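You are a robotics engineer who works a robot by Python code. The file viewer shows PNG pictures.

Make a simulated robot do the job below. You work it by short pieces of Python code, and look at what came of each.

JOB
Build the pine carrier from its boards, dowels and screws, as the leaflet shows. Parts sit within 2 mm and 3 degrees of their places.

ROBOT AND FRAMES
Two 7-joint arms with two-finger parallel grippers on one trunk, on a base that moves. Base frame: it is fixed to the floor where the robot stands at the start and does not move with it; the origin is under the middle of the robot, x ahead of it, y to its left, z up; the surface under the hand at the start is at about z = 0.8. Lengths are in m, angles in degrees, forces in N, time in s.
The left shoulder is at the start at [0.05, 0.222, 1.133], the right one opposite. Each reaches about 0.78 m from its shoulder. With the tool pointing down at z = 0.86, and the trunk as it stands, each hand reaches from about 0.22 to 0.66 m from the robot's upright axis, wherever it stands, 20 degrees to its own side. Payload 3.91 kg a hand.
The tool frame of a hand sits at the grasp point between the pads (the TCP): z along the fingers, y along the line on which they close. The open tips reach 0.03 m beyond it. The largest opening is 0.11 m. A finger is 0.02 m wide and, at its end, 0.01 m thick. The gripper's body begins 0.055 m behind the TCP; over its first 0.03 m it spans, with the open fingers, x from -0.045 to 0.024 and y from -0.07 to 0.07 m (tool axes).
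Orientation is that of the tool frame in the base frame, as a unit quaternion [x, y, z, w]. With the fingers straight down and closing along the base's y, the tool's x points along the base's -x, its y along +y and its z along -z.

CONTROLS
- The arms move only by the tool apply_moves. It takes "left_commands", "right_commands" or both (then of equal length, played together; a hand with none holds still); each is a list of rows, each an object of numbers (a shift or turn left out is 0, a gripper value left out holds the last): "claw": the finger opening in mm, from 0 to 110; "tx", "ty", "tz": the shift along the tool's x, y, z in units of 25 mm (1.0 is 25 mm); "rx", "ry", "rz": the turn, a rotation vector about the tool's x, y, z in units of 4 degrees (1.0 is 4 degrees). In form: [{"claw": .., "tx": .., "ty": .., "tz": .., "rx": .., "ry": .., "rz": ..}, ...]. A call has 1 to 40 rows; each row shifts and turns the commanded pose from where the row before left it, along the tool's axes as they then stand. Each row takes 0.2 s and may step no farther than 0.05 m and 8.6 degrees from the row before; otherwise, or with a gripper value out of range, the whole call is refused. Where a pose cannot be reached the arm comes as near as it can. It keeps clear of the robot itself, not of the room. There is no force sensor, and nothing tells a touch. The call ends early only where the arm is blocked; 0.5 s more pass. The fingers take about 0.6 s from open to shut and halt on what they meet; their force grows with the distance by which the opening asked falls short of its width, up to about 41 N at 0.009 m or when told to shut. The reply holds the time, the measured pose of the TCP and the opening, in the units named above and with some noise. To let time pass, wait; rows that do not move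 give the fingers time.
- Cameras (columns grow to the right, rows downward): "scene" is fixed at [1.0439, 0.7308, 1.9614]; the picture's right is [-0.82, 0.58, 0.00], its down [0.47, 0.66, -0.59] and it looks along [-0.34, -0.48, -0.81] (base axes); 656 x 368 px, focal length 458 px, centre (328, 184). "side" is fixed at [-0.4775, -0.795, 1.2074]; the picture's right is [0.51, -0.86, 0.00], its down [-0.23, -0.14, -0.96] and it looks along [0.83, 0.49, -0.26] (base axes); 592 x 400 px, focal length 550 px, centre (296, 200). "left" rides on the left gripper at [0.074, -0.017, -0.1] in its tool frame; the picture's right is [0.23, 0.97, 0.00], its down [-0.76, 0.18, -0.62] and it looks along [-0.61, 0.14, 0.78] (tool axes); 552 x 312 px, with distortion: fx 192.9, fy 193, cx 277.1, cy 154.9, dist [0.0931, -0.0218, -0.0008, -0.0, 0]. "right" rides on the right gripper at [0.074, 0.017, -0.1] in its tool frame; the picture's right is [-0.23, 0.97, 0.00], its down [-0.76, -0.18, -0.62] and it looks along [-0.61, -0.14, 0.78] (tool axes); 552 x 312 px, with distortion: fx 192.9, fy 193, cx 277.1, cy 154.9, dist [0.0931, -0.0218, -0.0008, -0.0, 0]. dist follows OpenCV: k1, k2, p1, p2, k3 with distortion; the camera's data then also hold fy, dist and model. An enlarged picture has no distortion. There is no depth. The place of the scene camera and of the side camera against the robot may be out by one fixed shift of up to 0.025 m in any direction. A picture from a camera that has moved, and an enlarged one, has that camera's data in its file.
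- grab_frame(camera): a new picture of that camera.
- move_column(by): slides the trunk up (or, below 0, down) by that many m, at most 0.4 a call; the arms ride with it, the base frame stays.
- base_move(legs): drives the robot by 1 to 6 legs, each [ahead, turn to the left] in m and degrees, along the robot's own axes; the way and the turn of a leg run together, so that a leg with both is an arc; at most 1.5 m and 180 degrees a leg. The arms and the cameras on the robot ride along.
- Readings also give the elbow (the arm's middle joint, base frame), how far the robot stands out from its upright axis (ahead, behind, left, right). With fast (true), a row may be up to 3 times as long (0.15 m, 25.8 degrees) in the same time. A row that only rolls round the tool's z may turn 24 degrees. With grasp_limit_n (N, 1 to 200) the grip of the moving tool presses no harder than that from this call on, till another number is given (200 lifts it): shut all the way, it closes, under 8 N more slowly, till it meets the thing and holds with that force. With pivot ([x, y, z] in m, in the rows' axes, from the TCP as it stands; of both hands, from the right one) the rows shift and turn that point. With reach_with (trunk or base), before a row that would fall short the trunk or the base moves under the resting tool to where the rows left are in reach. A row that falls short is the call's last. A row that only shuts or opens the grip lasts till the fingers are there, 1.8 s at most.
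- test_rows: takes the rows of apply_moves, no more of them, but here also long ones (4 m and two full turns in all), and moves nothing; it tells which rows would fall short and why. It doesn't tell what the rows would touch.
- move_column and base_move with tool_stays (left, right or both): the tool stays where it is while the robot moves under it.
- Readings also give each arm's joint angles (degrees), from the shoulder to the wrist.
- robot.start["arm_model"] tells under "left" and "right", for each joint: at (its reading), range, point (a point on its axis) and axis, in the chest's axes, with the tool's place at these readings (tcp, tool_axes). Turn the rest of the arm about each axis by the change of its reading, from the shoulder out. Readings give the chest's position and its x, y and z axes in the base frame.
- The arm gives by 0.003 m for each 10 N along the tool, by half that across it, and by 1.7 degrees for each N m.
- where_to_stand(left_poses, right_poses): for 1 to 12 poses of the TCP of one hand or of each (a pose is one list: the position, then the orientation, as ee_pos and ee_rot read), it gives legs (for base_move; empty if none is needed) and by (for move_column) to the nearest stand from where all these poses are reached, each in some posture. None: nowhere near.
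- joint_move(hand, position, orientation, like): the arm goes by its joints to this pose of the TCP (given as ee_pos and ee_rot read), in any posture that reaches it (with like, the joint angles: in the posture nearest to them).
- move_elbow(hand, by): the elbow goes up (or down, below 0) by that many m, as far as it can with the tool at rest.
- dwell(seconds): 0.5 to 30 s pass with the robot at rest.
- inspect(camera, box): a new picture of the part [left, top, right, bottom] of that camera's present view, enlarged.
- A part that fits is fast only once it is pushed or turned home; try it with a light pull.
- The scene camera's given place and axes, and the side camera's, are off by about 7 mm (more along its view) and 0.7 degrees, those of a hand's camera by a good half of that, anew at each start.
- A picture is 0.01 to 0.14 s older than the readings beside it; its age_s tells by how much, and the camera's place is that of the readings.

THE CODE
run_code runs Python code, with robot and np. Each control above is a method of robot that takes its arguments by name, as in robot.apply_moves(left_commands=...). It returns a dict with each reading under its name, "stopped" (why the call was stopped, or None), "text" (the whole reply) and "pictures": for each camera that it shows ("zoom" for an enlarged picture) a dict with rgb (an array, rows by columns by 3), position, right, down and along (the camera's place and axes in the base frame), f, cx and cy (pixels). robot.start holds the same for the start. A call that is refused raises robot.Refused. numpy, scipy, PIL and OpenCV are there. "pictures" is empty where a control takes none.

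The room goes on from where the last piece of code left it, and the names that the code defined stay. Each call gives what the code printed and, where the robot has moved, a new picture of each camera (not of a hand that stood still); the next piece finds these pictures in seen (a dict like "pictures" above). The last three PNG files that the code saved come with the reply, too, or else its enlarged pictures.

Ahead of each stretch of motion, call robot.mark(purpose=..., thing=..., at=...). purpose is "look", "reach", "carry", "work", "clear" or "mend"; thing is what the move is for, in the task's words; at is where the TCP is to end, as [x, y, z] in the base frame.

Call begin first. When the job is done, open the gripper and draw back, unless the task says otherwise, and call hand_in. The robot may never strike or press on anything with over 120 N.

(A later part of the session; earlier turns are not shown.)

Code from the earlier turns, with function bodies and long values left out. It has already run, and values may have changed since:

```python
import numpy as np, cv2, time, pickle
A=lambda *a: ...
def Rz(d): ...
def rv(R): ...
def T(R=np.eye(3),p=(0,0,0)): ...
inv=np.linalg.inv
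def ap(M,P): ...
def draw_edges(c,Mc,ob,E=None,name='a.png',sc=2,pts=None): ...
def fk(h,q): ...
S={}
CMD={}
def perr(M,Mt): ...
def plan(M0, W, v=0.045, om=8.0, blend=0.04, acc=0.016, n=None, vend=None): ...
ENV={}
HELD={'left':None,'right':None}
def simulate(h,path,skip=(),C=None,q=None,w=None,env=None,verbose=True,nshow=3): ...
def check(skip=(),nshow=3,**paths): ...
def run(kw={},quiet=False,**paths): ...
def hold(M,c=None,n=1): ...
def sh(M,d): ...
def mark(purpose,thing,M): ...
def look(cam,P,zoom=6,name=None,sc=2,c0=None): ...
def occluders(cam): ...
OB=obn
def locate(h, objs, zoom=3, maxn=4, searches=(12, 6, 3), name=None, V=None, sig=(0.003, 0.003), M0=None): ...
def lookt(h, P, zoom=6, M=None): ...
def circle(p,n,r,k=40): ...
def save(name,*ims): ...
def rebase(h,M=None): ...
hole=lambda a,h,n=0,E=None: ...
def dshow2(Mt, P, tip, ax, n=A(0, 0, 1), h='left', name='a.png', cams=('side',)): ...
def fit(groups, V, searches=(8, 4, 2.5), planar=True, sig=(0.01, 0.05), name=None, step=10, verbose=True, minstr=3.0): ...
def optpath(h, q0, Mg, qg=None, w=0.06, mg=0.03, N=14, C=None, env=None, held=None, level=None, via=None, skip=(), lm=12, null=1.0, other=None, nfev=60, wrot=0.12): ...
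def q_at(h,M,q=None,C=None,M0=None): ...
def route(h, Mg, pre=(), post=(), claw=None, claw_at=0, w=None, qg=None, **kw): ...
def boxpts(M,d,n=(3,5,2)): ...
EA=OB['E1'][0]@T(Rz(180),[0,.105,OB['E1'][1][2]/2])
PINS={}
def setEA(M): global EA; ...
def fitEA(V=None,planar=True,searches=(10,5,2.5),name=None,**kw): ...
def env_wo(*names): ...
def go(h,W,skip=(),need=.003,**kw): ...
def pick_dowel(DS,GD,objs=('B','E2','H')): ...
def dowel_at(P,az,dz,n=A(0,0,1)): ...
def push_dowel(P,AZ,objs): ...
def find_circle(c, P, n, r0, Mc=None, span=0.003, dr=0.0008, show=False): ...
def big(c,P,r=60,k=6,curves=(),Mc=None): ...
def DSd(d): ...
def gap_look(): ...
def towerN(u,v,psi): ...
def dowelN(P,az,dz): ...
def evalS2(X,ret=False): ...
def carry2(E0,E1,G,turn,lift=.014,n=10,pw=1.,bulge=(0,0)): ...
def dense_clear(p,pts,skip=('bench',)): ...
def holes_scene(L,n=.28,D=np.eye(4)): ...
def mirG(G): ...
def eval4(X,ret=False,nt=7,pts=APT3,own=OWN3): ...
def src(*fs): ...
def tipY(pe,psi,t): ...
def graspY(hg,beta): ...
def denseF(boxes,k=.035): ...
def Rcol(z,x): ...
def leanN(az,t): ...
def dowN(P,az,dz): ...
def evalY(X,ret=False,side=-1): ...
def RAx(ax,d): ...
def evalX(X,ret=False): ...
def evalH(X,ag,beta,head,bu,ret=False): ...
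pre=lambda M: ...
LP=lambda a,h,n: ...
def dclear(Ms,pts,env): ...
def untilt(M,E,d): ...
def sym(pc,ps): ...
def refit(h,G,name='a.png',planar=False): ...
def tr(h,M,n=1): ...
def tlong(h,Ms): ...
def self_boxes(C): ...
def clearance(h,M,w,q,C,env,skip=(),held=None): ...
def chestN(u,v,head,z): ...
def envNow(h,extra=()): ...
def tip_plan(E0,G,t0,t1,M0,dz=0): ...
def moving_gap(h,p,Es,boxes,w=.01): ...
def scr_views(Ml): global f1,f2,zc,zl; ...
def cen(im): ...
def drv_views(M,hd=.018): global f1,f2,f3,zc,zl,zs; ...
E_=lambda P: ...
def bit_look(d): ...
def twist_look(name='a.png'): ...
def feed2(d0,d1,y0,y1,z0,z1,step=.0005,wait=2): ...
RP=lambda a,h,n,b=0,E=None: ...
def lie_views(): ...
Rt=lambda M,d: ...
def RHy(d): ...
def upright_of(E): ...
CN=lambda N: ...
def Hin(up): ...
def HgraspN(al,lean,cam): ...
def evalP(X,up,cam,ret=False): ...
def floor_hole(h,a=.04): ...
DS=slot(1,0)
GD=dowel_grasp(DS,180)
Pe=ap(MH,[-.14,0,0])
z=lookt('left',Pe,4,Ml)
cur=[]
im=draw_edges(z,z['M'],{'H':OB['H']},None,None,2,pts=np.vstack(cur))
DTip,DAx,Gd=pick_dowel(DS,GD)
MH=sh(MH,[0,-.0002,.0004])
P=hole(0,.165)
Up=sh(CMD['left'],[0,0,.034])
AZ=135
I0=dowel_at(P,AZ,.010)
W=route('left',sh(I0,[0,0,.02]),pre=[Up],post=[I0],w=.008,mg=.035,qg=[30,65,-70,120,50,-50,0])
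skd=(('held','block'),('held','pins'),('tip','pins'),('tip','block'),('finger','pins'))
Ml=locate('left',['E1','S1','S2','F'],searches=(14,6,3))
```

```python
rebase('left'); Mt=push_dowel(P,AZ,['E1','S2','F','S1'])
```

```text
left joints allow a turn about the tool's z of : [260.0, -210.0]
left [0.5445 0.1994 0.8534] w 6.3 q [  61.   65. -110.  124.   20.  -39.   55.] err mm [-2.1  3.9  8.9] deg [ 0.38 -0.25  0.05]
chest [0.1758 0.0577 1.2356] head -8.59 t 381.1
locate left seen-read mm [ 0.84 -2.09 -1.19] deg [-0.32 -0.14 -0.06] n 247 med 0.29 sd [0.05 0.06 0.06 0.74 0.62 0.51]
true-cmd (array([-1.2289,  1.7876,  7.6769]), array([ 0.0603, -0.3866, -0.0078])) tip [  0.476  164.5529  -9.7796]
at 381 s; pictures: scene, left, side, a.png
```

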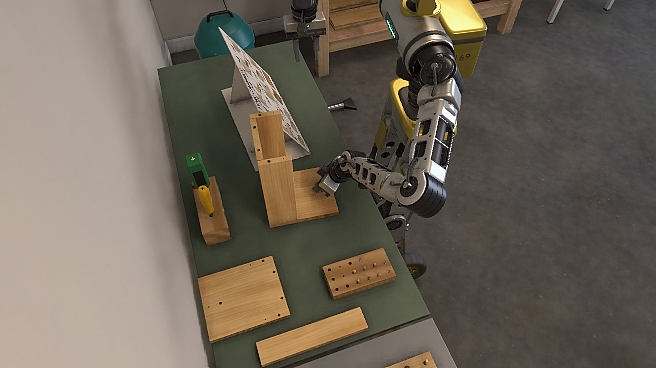

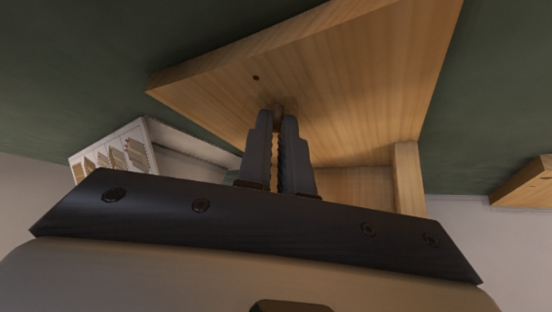

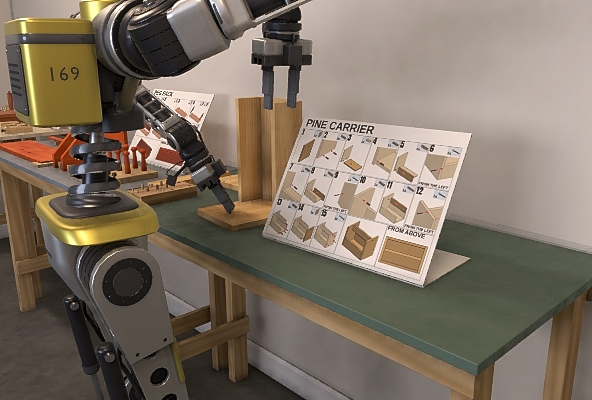

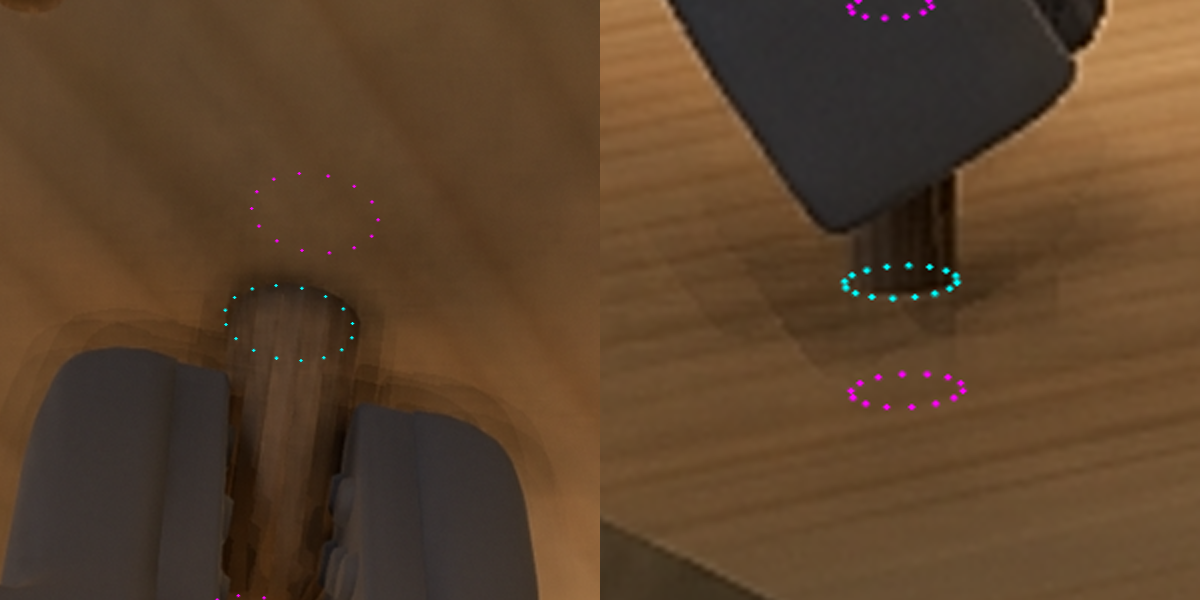

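```python
run(left=plan(CMD['left'],[sh(CMD['left'],[0,0,-.005])],v=.003,acc=.003))
Mt=locate('left',['E1','S2','F','S1'],sig=(.005,.005),searches=(14,6,3)); print('tip',ap(inv(EA),ap(Mt,DTip))*1e3)
HELD['left']=None; PINS['d3']=(T(p=[0,.165,.0095]),A(.008,.008,.019)); setEA(EA)
GH=HgraspN(A([-.055]),A([0.]),1)[0]; GH[2,3]=-.009+.002+.03; HovH=sh(MH@GH,[0,0,.04])
Le=dowel_at(P,AZ,-.0115); Up=sh(Le,[0,0,.03])
W=route('left',sh(HovH,[0,0,.012]),pre=[Up],post=[HovH],claw=80,claw_at=3,qg=[61,60,-94,38,-72,63,-22],mg=.035)
pL=plan(CMD['left'],[Le],v=.006,acc=.006)+hold(Le,13,2)+plan(Le,W,blend=.015); check(left=pL,nshow=4,skip=('d3',))
Q,_=simulate('left',pL,verbose=False)
for (m,c),q in list(zip(pL,Q))[4::2]: print(m[:3,3].round(3),m[:3,2].round(2),np.degrees(q).round())
print(np.degrees(q_at('left',MH@GH,Q[-1])).round())
```

```text
left joints allow a turn about the tool's z of : [260.0, -210.0]
left [0.5448 0.1982 0.8491] w 6.2 q [  60.   65. -110.  124.   19.  -38.   56.] err mm [-1.7  2.7  9.6] deg [ 0.24 -0.47 -0.1 ]
chest [0.1759 0.0576 1.2355] head -8.59 t 381.9
locate left seen-read mm [ 1.25 -1.66 -1.06] deg [-0.4  -0.12  0.04] n 228 med 0.28 sd [0.05 0.06 0.06 0.74 0.56 0.54]
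tip [ -0.3177 163.5571 -13.9011]
optpath left costs [0.082] len 0.75 q end [  73.   71. -105.   51.  -74.   63.  -15.]
left 31 rows; ik err 0.0 mm; limit margin (12, 4, 10); q end [  77.   69. -114.   49.  -68.   60.  -17.] clear [(-1, 'tip', 'E1', 0), (14, 'tip', 'bench', 0), (26, 'tip', 'H', 30), (31, 'body', 'S2', 16)]
arm gap (0.221, 'tip', 'cam', 16)
test_rows: every row is in reach 
[0.545 0.197 0.866] [ 0.37 -0.37 -0.85] [  63.   66. -110.  126.   23.  -40.   53.]
[0.551 0.188 0.901] [ 0.44 -0.45 -0.77] [  65.   70. -109.  131.   17.  -37.   49.]
[0.558 0.176 0.929] [ 0.5  -0.56 -0.66] [  64.   73. -108.  132.    6.  -30.   44.]
[0.564 0.167 0.958] [ 0.5  -0.67 -0.54] [  64.   75. -106.  132.   -4.  -20.   41.]
[0.567 0.164 0.992] [ 0.45 -0.78 -0.43] [  65.   79. -102.  131.  -13.   -7.   38.]
[0.567 0.172 1.034] [ 0.33 -0.87 -0.36] [  76.   84. -107.  129.  -16.   10.   34.]
[0.579 0.196 1.074] [ 0.15 -0.92 -0.37] [  87.   85. -106.  121.  -26.   33.   40.]
[0.608 0.25  1.108] [-0.04 -0.9  -0.44] [  93.   82. -101.  104.  -27.   61.   38.]
[0.652 0.324 1.113] [-0.11 -0.85 -0.51] [  94.   76. -100.   82.  -29.   81.   27.]
[0.673 0.384 1.054] [-0.07 -0.75 -0.66] [  91.   73. -103.   70.  -37.   83.   15.]
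[0.678 0.448 0.993] [-0.03 -0.58 -0.82] [  88.   72. -106.   63.  -46.   79.    4.]
[0.672 0.516 0.941] [-0.01 -0.35 -0.94] [  85.   72. -109.   58.  -57.   73.   -6.]
[0.66  0.582 0.9  ] [-0.   -0.11 -0.99] [  81.   71. -113.   53.  -66.   66.  -13.]
[0.654 0.61  0.872] [ 0.  0. -1.] [  77.   69. -114.   49.  -68.   60.  -17.]
[  69.   63. -113.   40.  -61.   56.  -22.]
at 382 s; pictures: scene, left, side, 1161_zoom.png, 1162_zoom.png, 1163_zoom.png
```

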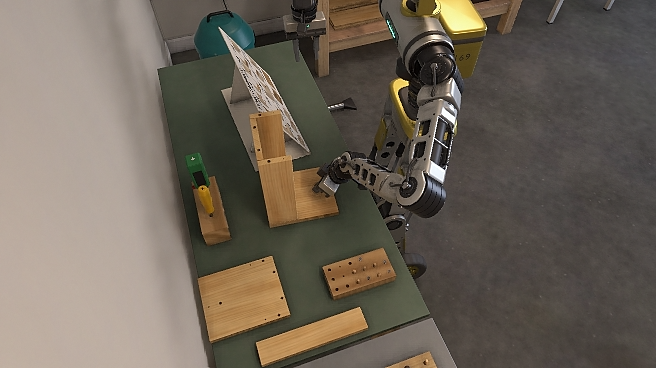

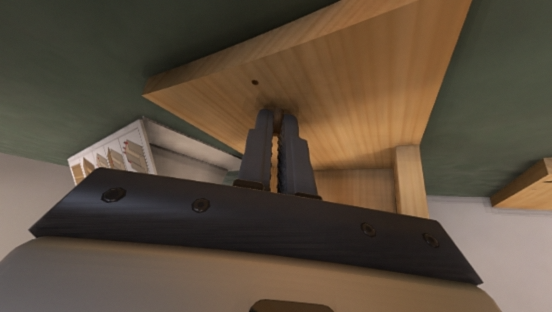

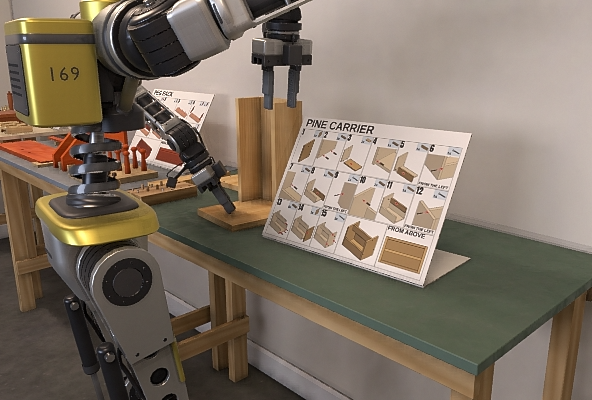

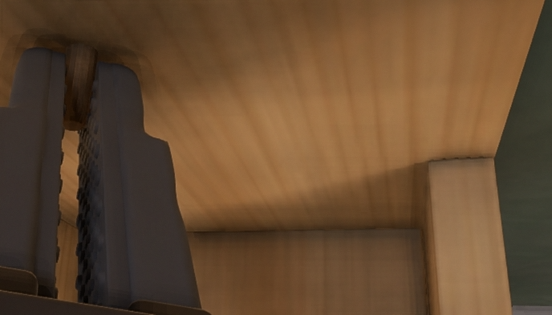

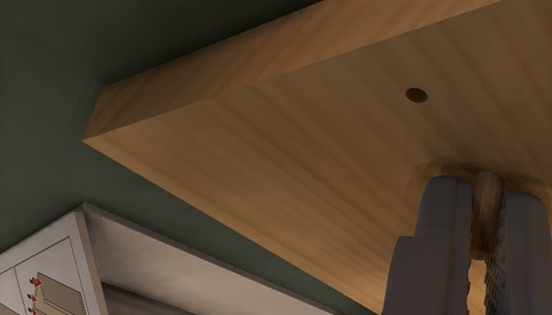

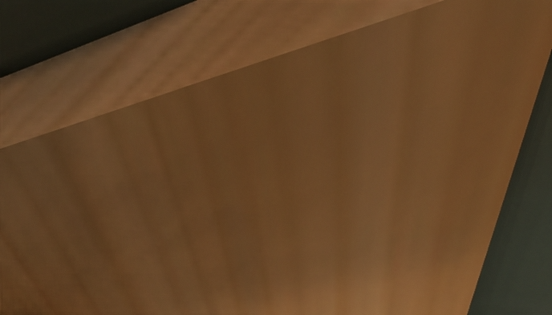

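```python
W=route('left',sh(HovH,[0,0,.012]),pre=[Up],post=[HovH],claw=80,claw_at=3,qg=[50,60,-80,45,95,-63,150],mg=.035,lm=16)
pL=plan(CMD['left'],[Le],v=.006,acc=.006)+hold(Le,13,2)+plan(Le,W,blend=.015); check(left=pL,nshow=4,skip=('d3',))
Q,_=simulate('left',pL,verbose=False)
for (m,c),q in list(zip(pL,Q))[4::2]: print(m[:3,3].round(3),m[:3,2].round(2),np.degrees(q).round())
qp=q_at('left',MH@GH,Q[-1]); print(np.degrees(qp).round())
HT=lambda n:EA@T(p=[0,0,n])@Hin(1)@GH
hp=ap(inv(GH),boxpts(np.eye(4),OB['H'][1],(9,2,2)))
W2=optpath('left',q_at('left',sh(MH@GH,[0,0,.03]),qp),HT(.045),[10,50,-30,88,134,-78,74],w=.058,held=hp,env=env_wo('H'),mg=.03)
p2=plan(sh(MH@GH,[0,0,.03]),W2+[HT(.022)],blend=.015); Q2,_=simulate('left',p2,q=qp,env=env_wo('H'))
for (m,c),q in list(zip(p2,Q2))[::2]: print(m[:3,3].round(3),m[:3,2].round(2),np.degrees(q).round())
```

```text
optpath left costs [0.103] len 0.48 q end [  74.   70. -106.   49.  108.  -63.  164.]
left 36 rows; ik err 0.0 mm; limit margin (7, 7, 34); q end [ 68.  70. -99.  49. 105. -63. 165.] clear [(-1, 'tip', 'E1', 0), (14, 'tip', 'bench', 0), (26, 'tip', 'H', 35), (30, 'body', 'S2', 12)]
arm gap (0.261, 'body', 'tip', 5)
test_rows: every row is in reach 
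[0.545 0.197 0.866] [ 0.37 -0.37 -0.85] [  63.   66. -110.  126.   23.  -40.   53.]
[0.554 0.216 0.891] [ 0.35 -0.35 -0.87] [  68.   71. -108.  128.   36.  -41.   55.]
[0.567 0.247 0.893] [ 0.32 -0.27 -0.91] [  70.   73. -107.  126.   46.  -44.   59.]
[0.579 0.286 0.885] [ 0.26 -0.19 -0.95] [  71.   75. -106.  121.   55.  -47.   63.]
[0.589 0.332 0.878] [ 0.2  -0.13 -0.97] [  72.   77. -106.  115.   65.  -49.   66.]
[0.612 0.36  0.88 ] [ 0.15 -0.1  -0.98] [  73.   76. -104.  107.   74.  -52.   71.]
[0.64  0.378 0.889] [ 0.13 -0.08 -0.99] [  74.   74. -102.   99.   80.  -55.   79.]
[0.663 0.397 0.898] [ 0.13 -0.07 -0.99] [  75.   72. -101.   93.   83.  -58.   89.]
[0.68  0.422 0.904] [ 0.14 -0.04 -0.99] [  76.   72. -100.   88.   85.  -59.   99.]
[0.688 0.45  0.905] [ 0.14 -0.02 -0.99] [ 76.  72. -99.  83.  86. -59. 109.]
[0.69  0.479 0.902] [ 0.13 -0.   -0.99] [ 75.  72. -99.  78.  88. -60. 119.]
[0.688 0.507 0.9  ] [ 0.11  0.01 -0.99] [ 75.  72. -99.  73.  91. -60. 129.]
[0.684 0.534 0.898] [ 0.09  0.01 -1.  ] [ 74.  73. -99.  68.  93. -61. 139.]
[0.677 0.561 0.895] [ 0.07  0.01 -1.  ] [ 73.  73. -99.  63.  97. -61. 148.]
[0.667 0.587 0.89 ] [ 0.04 -0.   -1.  ] [ 72.  72. -99.  57. 101. -63. 157.]
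[0.656 0.607 0.884] [ 0.  0. -1.] [ 70.  71. -99.  51. 103. -64. 165.]
[ 62.  64. -99.  40. 110. -59. 160.]
optpath left costs [0.783] len 0.62 q end [  5.  58. -34.  91. 154. -71.  65.]
left 30 rows; ik err 0.0 mm; limit margin (1, 5, 26); q end [ 14.  60. -51.  86. 162. -70.  56.] clear [(25, 'body', 'pins', 9), (26, 'body', 'S2', 24), (34, 'cam', 'S2', 17)]
[0.661 0.602 0.868] [-0.02 -0.04 -1.  ] [ 68.  67. -99.  44. 108. -65. 162.]
[0.686 0.563 0.895] [-0.08 -0.26 -0.96] [ 69.  55. -95.  23. 117. -82. 156.]
[0.695 0.522 0.91 ] [-0.04 -0.5  -0.86] [ 67.  51. -88.  14. 127. -91. 153.]
[0.695 0.481 0.912] [ 0.02 -0.72 -0.7 ] [ 61.  51. -81.  15. 138. -95. 154.]
[0.669 0.415 0.898] [ 0.13 -0.82 -0.56] [ 45.  67. -72.  53. 151. -73. 154.]
[0.633 0.364 0.896] [ 0.21 -0.71 -0.67] [ 41.  79. -74.  85. 143. -46. 154.]
[0.582 0.325 0.896] [ 0.13 -0.64 -0.75] [ 42.  83. -77. 102. 127. -39. 160.]
[0.517 0.295 0.893] [-0.06 -0.61 -0.79] [ 42.  85. -79. 112. 116. -43. 161.]
[0.507 0.292 0.896] [-0.28 -0.61 -0.74] [ 44.  79. -78. 105. 121. -59. 150.]
[0.527 0.299 0.905] [-0.41 -0.69 -0.6 ] [ 44.  73. -76.  91. 132. -75. 132.]
[0.543 0.288 0.917] [-0.45 -0.77 -0.45] [ 43.  68. -73.  83. 139. -82. 116.]
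[0.556 0.272 0.935] [-0.39 -0.86 -0.32] [ 40.  66. -70.  80. 148. -83. 103.]
[0.555 0.265 0.942] [-0.29 -0.93 -0.2 ] [ 34.  67. -66.  82. 156. -79.  86.]
[0.537 0.258 0.952] [-0.2  -0.97 -0.13] [ 26.  72. -62.  90. 163. -73.  68.]
[0.54  0.215 0.938] [-0.12 -0.99 -0.  ] [ 14.  63. -50.  89. 163. -68.  57.]
at 382 s; pictures: scene, side
```

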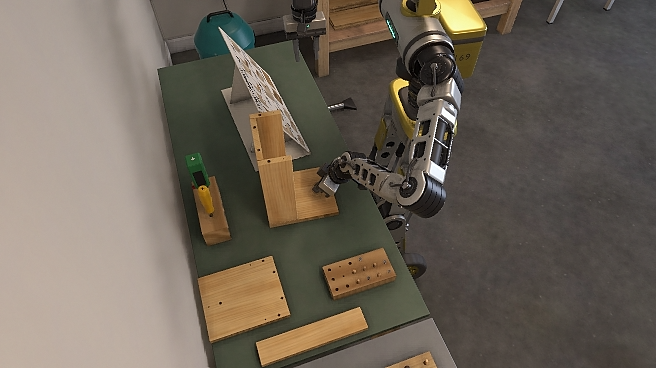

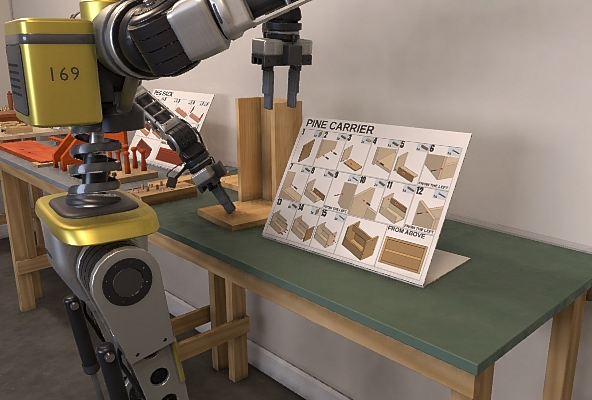

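```python
for via in ({.25:(.57,.25,.91),.5:(.66,.34,.93),.75:(.69,.47,.92)},):
    W=route('left',sh(HovH,[0,0,.012]),pre=[Up],post=[HovH],claw=80,claw_at=3,qg=[61,60,-94,38,-72,63,-22],mg=.035,via=via)
    pL=plan(CMD['left'],[Le],v=.006,acc=.006)+hold(Le,13,2)+plan(Le,W,blend=.015); check(left=pL,nshow=4,skip=('d3',))
    Q,_=simulate('left',pL,verbose=False)
    for (m,c),q in list(zip(pL,Q))[4::2]: print(m[:3,3].round(3),m[:3,2].round(2),np.degrees(q).round())
qp=q_at('left',MH@GH,Q[-1]); print(np.degrees(qp).round())
W2=optpath('left',q_at('left',sh(MH@GH,[0,0,.03]),qp),HT(.045),[14,60,-51,86,-18,70,-124],w=.058,held=hp,env=env_wo('H'),mg=.03)
p2=plan(sh(MH@GH,[0,0,.03]),W2+[HT(.022)],blend=.015); HELD['left']=hp; Q2,_=simulate('left',p2,q=qp,env=env_wo('H')); HELD['left']=None
for (m,c),q in list(zip(p2,Q2))[::2]: print(m[:3,3].round(3),m[:3,2].round(2),np.degrees(q).round())
```

```text
optpath left costs [0.061] len 0.50 q end [  36.   66.  -39.   51. -105.   78.  -15.]
left 28 rows; ik err 0.0 mm; limit margin (16, 4, 5); q end [  35.   65.  -37.   49. -106.   77.  -16.] clear [(-1, 'tip', 'E1', 0), (14, 'tip', 'bench', 0), (26, 'tip', 'H', 27), (31, 'tip', 'block', 27)]
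arm gap (0.267, 'body', 'tip', 4)
test_rows: every row is in reach 
[0.545 0.197 0.866] [ 0.37 -0.37 -0.85] [  63.   66. -110.  126.   23.  -40.   53.]
[0.548 0.198 0.879] [ 0.42 -0.52 -0.74] [  60.   72. -108.  126.   12.  -26.   53.]
[0.55  0.202 0.881] [ 0.43 -0.67 -0.6 ] [ 43.  75. -94. 121. -15.  -9.  63.]
[0.547 0.22  0.894] [ 0.47 -0.72 -0.51] [  0.  76. -49. 120. -45.  -0.  72.]
[0.55  0.263 0.903] [ 0.47 -0.73 -0.5 ] [-34.  72.  -9. 117. -49.  14.  57.]
[0.577 0.325 0.905] [ 0.43 -0.73 -0.54] [-36.  69.   4. 106. -49.  32.  42.]
[0.647 0.359 0.924] [ 0.41 -0.7  -0.58] [-10.  71. -10.  93. -55.  43.  38.]
[0.667 0.415 0.92 ] [ 0.33 -0.62 -0.71] [  4.  71. -16.  82. -63.  56.  30.]
[0.682 0.471 0.917] [ 0.26 -0.49 -0.83] [ 17.  69. -22.  70. -75.  67.  20.]
[0.672 0.518 0.906] [ 0.16 -0.35 -0.92] [ 24.  68. -27.  64. -85.  74.   9.]
[0.663 0.565 0.894] [ 0.07 -0.18 -0.98] [ 30.  67. -32.  57. -95.  78.  -3.]
[0.655 0.605 0.884] [ 0.01 -0.02 -1.  ] [  35.   66.  -37.   51. -105.   78.  -14.]
[  36.   59.  -38.   40. -108.   73.  -20.]
optpath left costs [0.032] len 0.45 q end [  -2.   51.  -21.   91.  -36.   75. -108.]
left 21 rows; ik err 0.0 mm; limit margin (30, 6, 11); q end [  -1.   48.  -21.   86.  -39.   77. -110.] clear [(11, 'held', 'd3', 20), (22, 'held', 'E1', 20), (26, 'body', 'S2', 19)]
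[0.656 0.606 0.865] [ 0.01 -0.   -1.  ] [  35.   64.  -37.   49. -106.   76.  -18.]
[0.663 0.588 0.88 ] [ 0.06 -0.03 -1.  ] [  32.   67.  -36.   56. -103.   75.  -27.]
[0.664 0.564 0.897] [ 0.12 -0.12 -0.99] [ 27.  71. -33.  63. -95.  73. -38.]
[0.66  0.539 0.915] [ 0.15 -0.27 -0.95] [ 23.  73. -30.  67. -84.  72. -52.]
[0.654 0.514 0.933] [ 0.14 -0.45 -0.88] [ 20.  74. -26.  66. -73.  76. -67.]
[0.644 0.486 0.95 ] [ 0.1  -0.63 -0.77] [ 19.  73. -23.  65. -64.  83. -79.]
[0.626 0.448 0.962] [ 0.06 -0.78 -0.62] [ 12.  72. -18.  68. -52.  85. -88.]
[0.596 0.397 0.966] [ 0.03 -0.91 -0.42] [ -2.  71. -12.  76. -39.  82. -98.]
[0.566 0.322 0.962] [-0.01 -0.97 -0.23] [  -9.   65.  -10.   87.  -34.   77. -104.]
[0.545 0.241 0.949] [-0.08 -1.   -0.05] [  -5.   54.  -16.   91.  -37.   75. -106.]
[0.54  0.214 0.922] [-0.11 -0.99  0.  ] [  -1.   48.  -21.   86.  -39.   77. -110.]
at 382 s; pictures: scene, side
```

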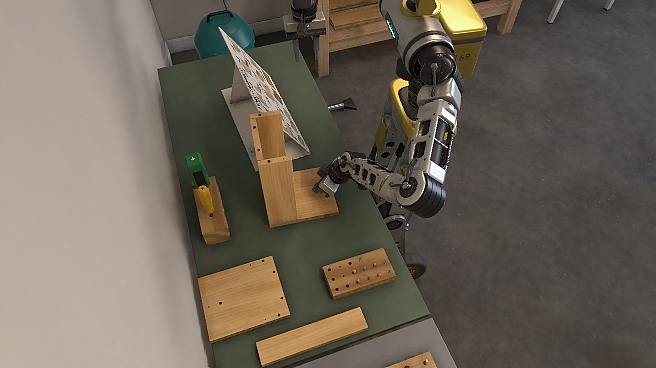

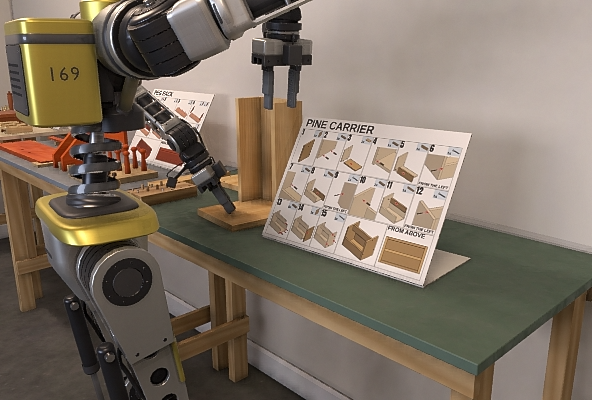

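```python
W=route('left',sh(HovH,[0,0,.012]),pre=[Up],post=[HovH],claw=80,claw_at=3,qg=[61,60,-94,38,-72,63,-22],mg=.035,null=2.0,via={.5:(.62,.30,1.02)})
pL=plan(CMD['left'],[Le],v=.006,acc=.006)+hold(Le,13,2)+plan(Le,W,blend=.015); check(left=pL,nshow=4,skip=('d3',))
Q,_=simulate('left',pL,verbose=False)
for (m,c),q in list(zip(pL,Q))[4::2]: print(m[:3,3].round(3),m[:3,2].round(2),np.degrees(q).round())
qp=q_at('left',MH@GH,Q[-1]); print(np.degrees(qp).round())
W2=optpath('left',q_at('left',sh(MH@GH,[0,0,.03]),qp),HT(.045),[30,60,-70,86,-10,70,-130],w=.058,held=hp,env=env_wo('H'),mg=.03)
p2=plan(sh(MH@GH,[0,0,.03]),W2+[HT(.022)],blend=.015); HELD['left']=hp; Q2,_=simulate('left',p2,q=qp,env=env_wo('H')); HELD['left']=None
for (m,c),q in list(zip(p2,Q2))[::3]: print(m[:3,3].round(3),m[:3,2].round(2),np.degrees(q).round())
```

```text
optpath left costs [0.095] len 0.59 q end [  88.   68. -132.   51.  -60.   58.  -17.]
left 29 rows; ik err 0.0 mm; limit margin (0, 3, 26); q end [  92.   64. -146.   49.  -47.   53.  -22.] clear [(-1, 'tip', 'E1', 0), (14, 'tip', 'bench', 0), (26, 'tip', 'H', 28), (31, 'tip', 'block', 28)]
arm gap (0.267, 'body', 'tip', 4)
test_rows: every row is in reach 
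[0.545 0.197 0.866] [ 0.37 -0.37 -0.85] [  63.   66. -110.  126.   23.  -40.   53.]
[0.544 0.205 0.883] [ 0.4  -0.46 -0.79] [  64.   72. -112.  128.   19.  -31.   44.]
[0.546 0.218 0.886] [ 0.39 -0.59 -0.7 ] [  65.   77. -114.  124.   13.  -15.   34.]
[0.547 0.261 0.889] [ 0.37 -0.71 -0.61] [  68.   83. -119.  116.    8.    8.   23.]
[0.576 0.318 0.907] [ 0.51 -0.6  -0.62] [  69.   90. -116.  116.   10.    6.    9.]
[0.62  0.322 0.96 ] [ 0.66 -0.49 -0.56] [  84.   93. -122.  121.    7.   -6.    3.]
[0.663 0.335 0.936] [ 0.65 -0.5  -0.58] [  76.   85. -114.  108.   -3.    0.    3.]
[0.685 0.37  0.907] [ 0.52 -0.54 -0.66] [  91.   77. -133.   92.   -9.   17.    0.]
[0.69  0.417 0.896] [ 0.37 -0.52 -0.77] [  96.   73. -139.   79.  -19.   32.    0.]
[0.684 0.47  0.894] [ 0.23 -0.42 -0.87] [  99.   70. -143.   69.  -28.   43.   -4.]
[0.673 0.526 0.895] [ 0.12 -0.28 -0.95] [ 100.   68. -145.   62.  -38.   51.   -9.]
[0.661 0.584 0.889] [ 0.03 -0.09 -1.  ] [  98.   66. -147.   54.  -46.   54.  -17.]
[0.654 0.61  0.872] [ 0.  0. -1.] [  92.   64. -146.   49.  -47.   53.  -22.]
[  79.   59. -141.   40.  -40.   51.  -27.]
optpath left costs [0.076] len 0.54 q end [  58.   67. -109.   91.    9.   67. -143.]
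left 29 rows; ik err 0.0 mm; limit margin (1, 3, 9); q end [  59.   63. -114.   86.   13.   69. -147.] clear [(11, 'held', 'd3', 28), (22, 'held', 'E1', 28), (22, 'held', 'S2', 9)]
[0.653 0.606 0.866] [ 0.   -0.05 -1.  ] [  89.   64. -143.   47.  -43.   54.  -25.]
[0.626 0.56  0.901] [-0.02 -0.4  -0.92] [  91.   71. -137.   51.  -34.   69.  -34.]
[0.566 0.45  0.934] [-0.3  -0.36 -0.88] [ 111.   78. -143.   84.  -57.   75.   -9.]
[0.479 0.369 0.96 ] [-0.51 -0.05 -0.86] [ 119.   76. -146.  114.  -72.   83.   22.]
[0.466 0.318 0.948] [-0.49 -0.21 -0.85] [ 113.   75. -143.  118.  -67.   73.    4.]
[0.486 0.298 0.931] [-0.44 -0.49 -0.75] [ 104.   76. -139.  109.  -52.   63.  -27.]
[0.505 0.281 0.929] [-0.37 -0.72 -0.58] [  93.   75. -133.  102.  -33.   61.  -59.]
[0.52  0.26  0.939] [-0.28 -0.88 -0.38] [  82.   74. -126.   97.  -15.   62.  -89.]
[0.527 0.237 0.958] [-0.2  -0.97 -0.17] [  73.   73. -120.   96.   -1.   64. -117.]
[0.54  0.214 0.938] [-0.12 -0.99 -0.  ] [  61.   66. -114.   89.   12.   67. -145.]
at 382 s; pictures: scene, side
```

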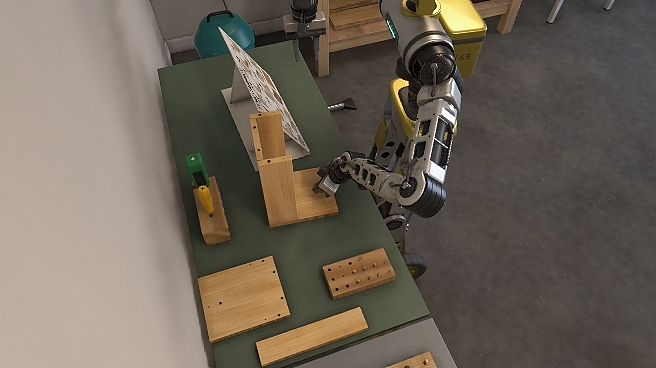

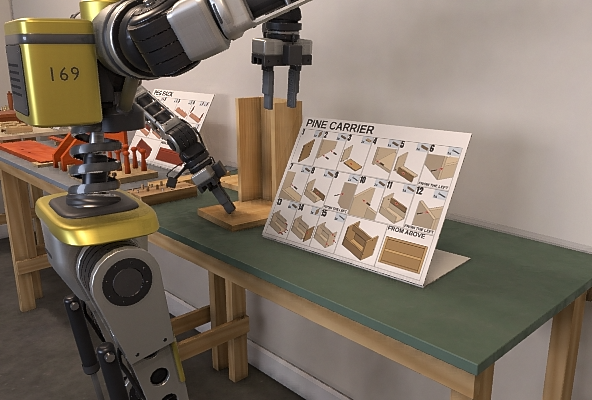

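```python
W=route('left',sh(HovH,[0,0,.012]),pre=[Up],post=[HovH],claw=80,claw_at=3,qg=[61,60,-94,38,-72,63,-22],mg=.035,via={.25:(.57,.25,.91),.5:(.66,.34,.93),.75:(.69,.47,.92)})
pL=plan(CMD['left'],[Le],v=.006,acc=.006)+hold(Le,13,2)+plan(Le,W,blend=.015)
for d in (60,-60,120,-120):
    print(d,tlong('left',[m for m,_ in pL]+[HovH@T(Rz(d))])['text'][:200])
Q,_=simulate('left',pL,verbose=False); q0,q1=Q[4],Q[-1]
for f in np.linspace(0,1,9):
    q=q0+(q1-q0)*f; M=S['C']@fk('left',q)[0]; print(M[:3,3].round(3),M[:3,2].round(2),clearance('left',M,.013,q,S['C'],ENV)[0])
```

```text
optpath left costs [0.061] len 0.50 q end [  36.   66.  -39.   51. -105.   78.  -15.]
60 every row is in reach
-60 every row is in reach
120 every row is in reach
-120 every row is in reach
[0.545 0.197 0.866] [ 0.37 -0.37 -0.85] (0.0028, 'tip', 'd3')
[0.632 0.189 0.899] [ 0.57 -0.51 -0.65] (-0.0018, 'body', 'S2')
[0.691 0.196 0.931] [ 0.63 -0.61 -0.48] (-0.0133, 'flange', 'S2')
[0.728 0.219 0.949] [ 0.61 -0.67 -0.42] (-0.0092, 'flange', 'S2')
[0.75  0.261 0.946] [ 0.56 -0.68 -0.48] (-0.0018, 'body', 'S2')
[0.761 0.327 0.928] [ 0.5  -0.6  -0.63] (0.0419, 'body', 'S2')
[0.754 0.414 0.902] [ 0.41 -0.43 -0.8 ] (0.0513, 'tip', 'E2')
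[0.72  0.514 0.881] [ 0.25 -0.2  -0.95] (0.0375, 'tip', 'E2')
[0.654 0.61  0.872] [-0.  0. -1.] (0.024, 'tip', 'H')
at 382 s; pictures: scene, side
```

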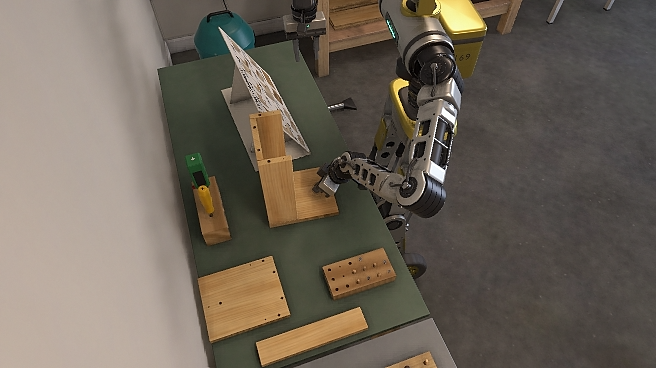

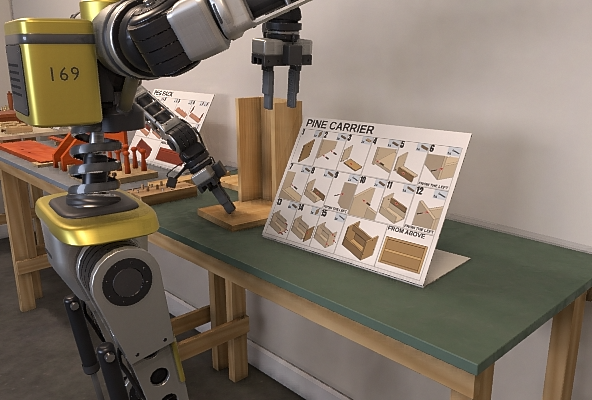

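```python
mark('reach','handle',MH@GH); run(left=pL)
Ml=locate('left',['H','E2','B'],searches=(12,6,3),name='b.png'); print(perr(Ml,HovH))
zs=look('side',hole(0,.165,.01),6); zc=look('scene',hole(0,.165,.01),6); cv=[circle(hole(0,.165),[0,0,1],.004,12),circle(hole(0,.165,.019),[0,0,1],.003,12)]
fitEA(searches=(6,3))
save('a.png',np.hstack([big(zs,hole(0,.165,.01),45,8,cv)[0],big(zc,hole(0,.165,.01),45,8,cv)[0]]))
```

```text
left joints allow a turn about the tool's z of : [150.0, -190.0]
left [0.6551 0.6123 0.8744] w 79.5 q [  36.   65.  -38.   48. -106.   78.  -16.] err mm [0.7 2.5 2.6] deg [ 0.18  0.37 -0.21]
chest [0.1771 0.058  1.2335] head -8.60 t 388.4
locate left seen-read mm [ 0.45 -3.63  0.72] deg [0.83 0.1  0.06] n 156 med 0.20 sd [0.14 0.05 0.13 0.99 1.3  0.56]
(array([ 1.1481, -1.1478,  3.3028]), array([ 1.0145,  0.4738, -0.1484]))
fit ['E1', 'F', 'S1', 'S2'] moved mm [-0.   -0.13  0.  ] deg [-0.   -0.    0.04] n 314 sd [0.1 0.1 0.  0.  0.  0.6]
   med px 0.26, share within 1 px 0.89
   End A centre [0.6122 0.1824 0.8154] a [ 0.114  0.993 -0.   ] n [-0.  0.  1.] psi -96.56
at 388 s; pictures: scene, left, side, b.png, a.png
```

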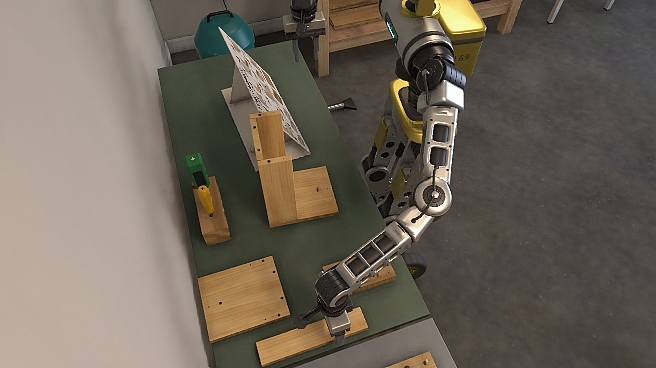

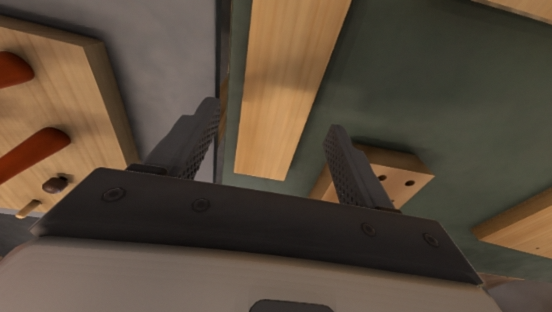

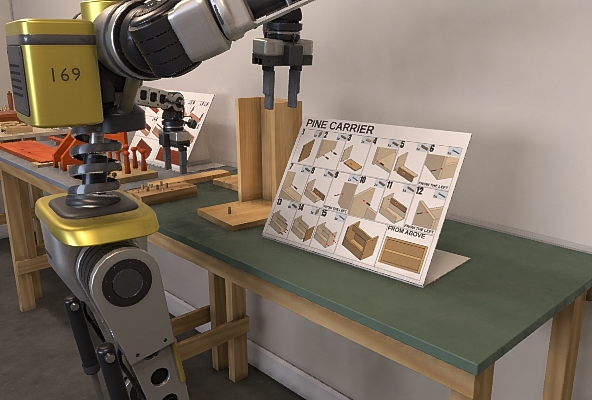

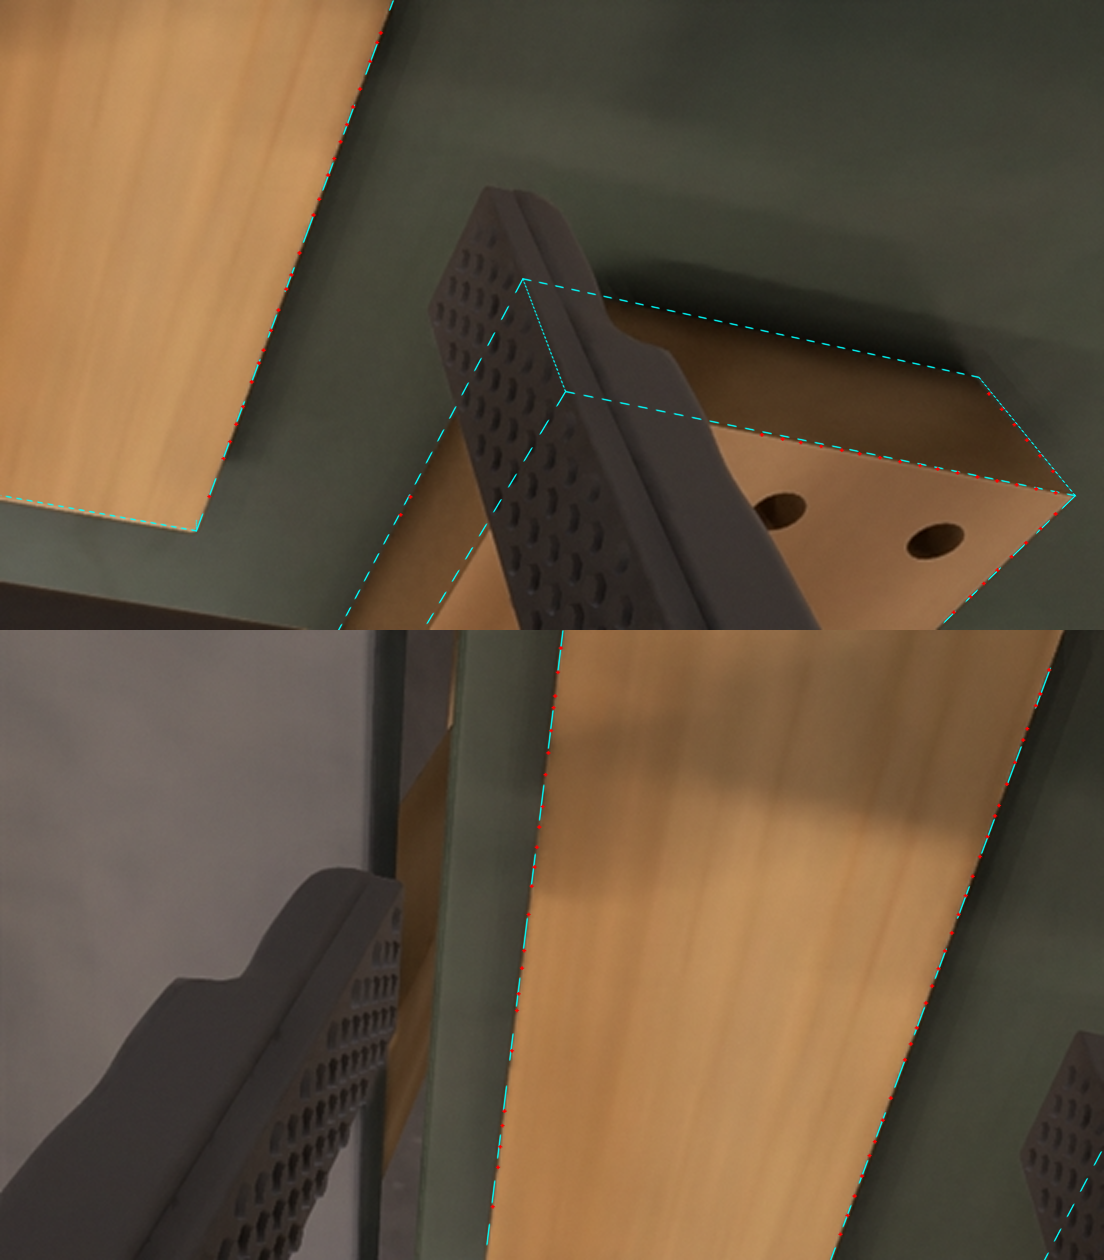

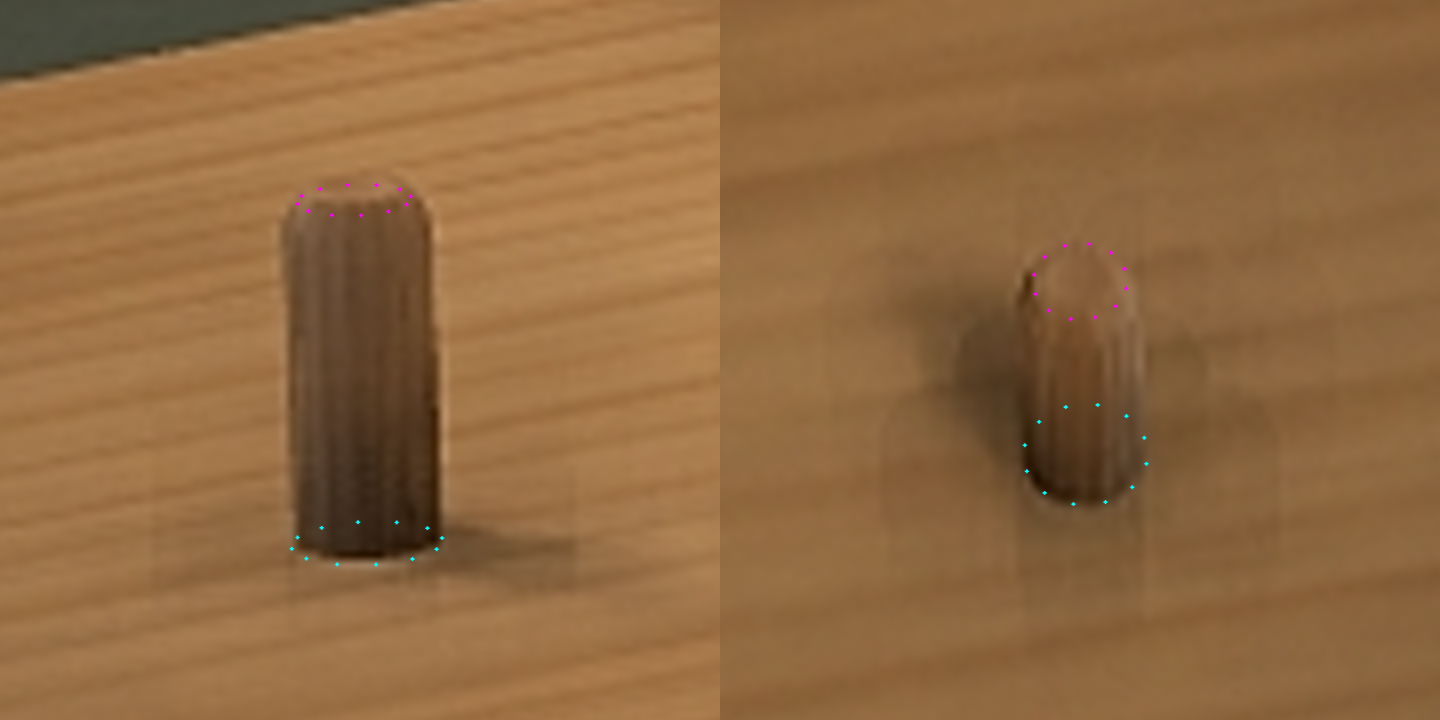

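```python
Ml=locate('left',['H','E2','B'],searches=(10,5,3),sig=(.004,.0004)); print(perr(Ml,HovH)); rebase('left')
GHt=MH@GH; run(left=plan(CMD['left'],[GHt],acc=.008,vend=.005)); Ml=locate('left',['H','B'],searches=(10,5,3),sig=(.004,.0004)); print(perr(Ml,GHt))
d=(inv(Ml)@GHt)[1,3]; Gc=CMD['left']@T(p=[0,d,0]); run(left=hold(Gc)+hold(Gc,0)); 
V=[look('scene',ap(MH,[.07,0,0]),5),look('scene',ap(MH,[-.09,0,0]),5),look('side',ap(MH,[-.08,0,0]),6)]
for c_ in V: c_['occ']=occluders(c_['cam'])
fit([['H']],V,planar=True,searches=(6,3),name='a.png')
Ml=locate('left',['H','B'],searches=(8,4,3),sig=(.004,.0006),name='b.png'); GHr=inv(OB['H'][0])@Ml; print(GHr.round(4),np.degrees(rv(GH[:3,:3].T@GHr[:3,:3])))
```

```text
locate left seen-read mm [ 0.49 -3.37 -1.64] deg [ 0.01 -0.    0.  ] n 145 med 0.06 sd [0.05 0.03 0.08 0.39 0.38 0.32]
(array([ 1.1854, -0.8887,  0.9408]), array([ 0.1885,  0.3716, -0.2043]))
left joints allow a turn about the tool's z of : [150.0, -190.0]
left [0.654  0.6129 0.8339] w 79.5 q [  36.   60.  -39.   40. -107.   73.  -20.] err mm [-0.4  3.   2.1] deg [ 0.02 -0.11 -0.09]
chest [0.1772 0.0581 1.2335] head -8.60 t 389.8
locate left seen-read mm [ 1.35 -2.24  1.95] deg [ 0.  0. -0.] n 86 med 0.07 sd [0.11 0.03 0.07 0.4  0.39 0.36]
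(array([0.9624, 0.7711, 4.0293]), array([ 0.0157, -0.1104, -0.0965]))
left joints allow a turn about the tool's z of : [150.0, -190.0]
left [0.6547 0.6121 0.8349] w 57.9 q [  36.   60.  -39.   41. -107.   73.  -19.] err mm [0.3 3.1 3.1] deg [0.11 0.02 0.26]
chest [0.1771 0.0581 1.2335] head -8.59 t 390.9
fit ['H'] moved mm [-0.42  0.32 -0.  ] deg [-0.   -0.    0.73] n 209 sd [0.1 0.  0.  0.  0.  0.4]
   med px 0.59, share within 1 px 0.78
locate left seen-read mm [ 0.   -0.33 -0.04] deg [-0.  0. -0.] n 6 med 0.46 sd [4.   0.45 3.98 0.6  0.6  0.6 ]
[[ 1.     -0.0082 -0.0003 -0.0542]
 [-0.0082 -1.      0.002   0.0023]
 [-0.0003 -0.002  -1.      0.026 ]
 [ 0.      0.      0.      1.    ]] [ 0.1136 -0.0151  0.4712]
at 391 s; pictures: scene, left, side, a.png, b.png
```

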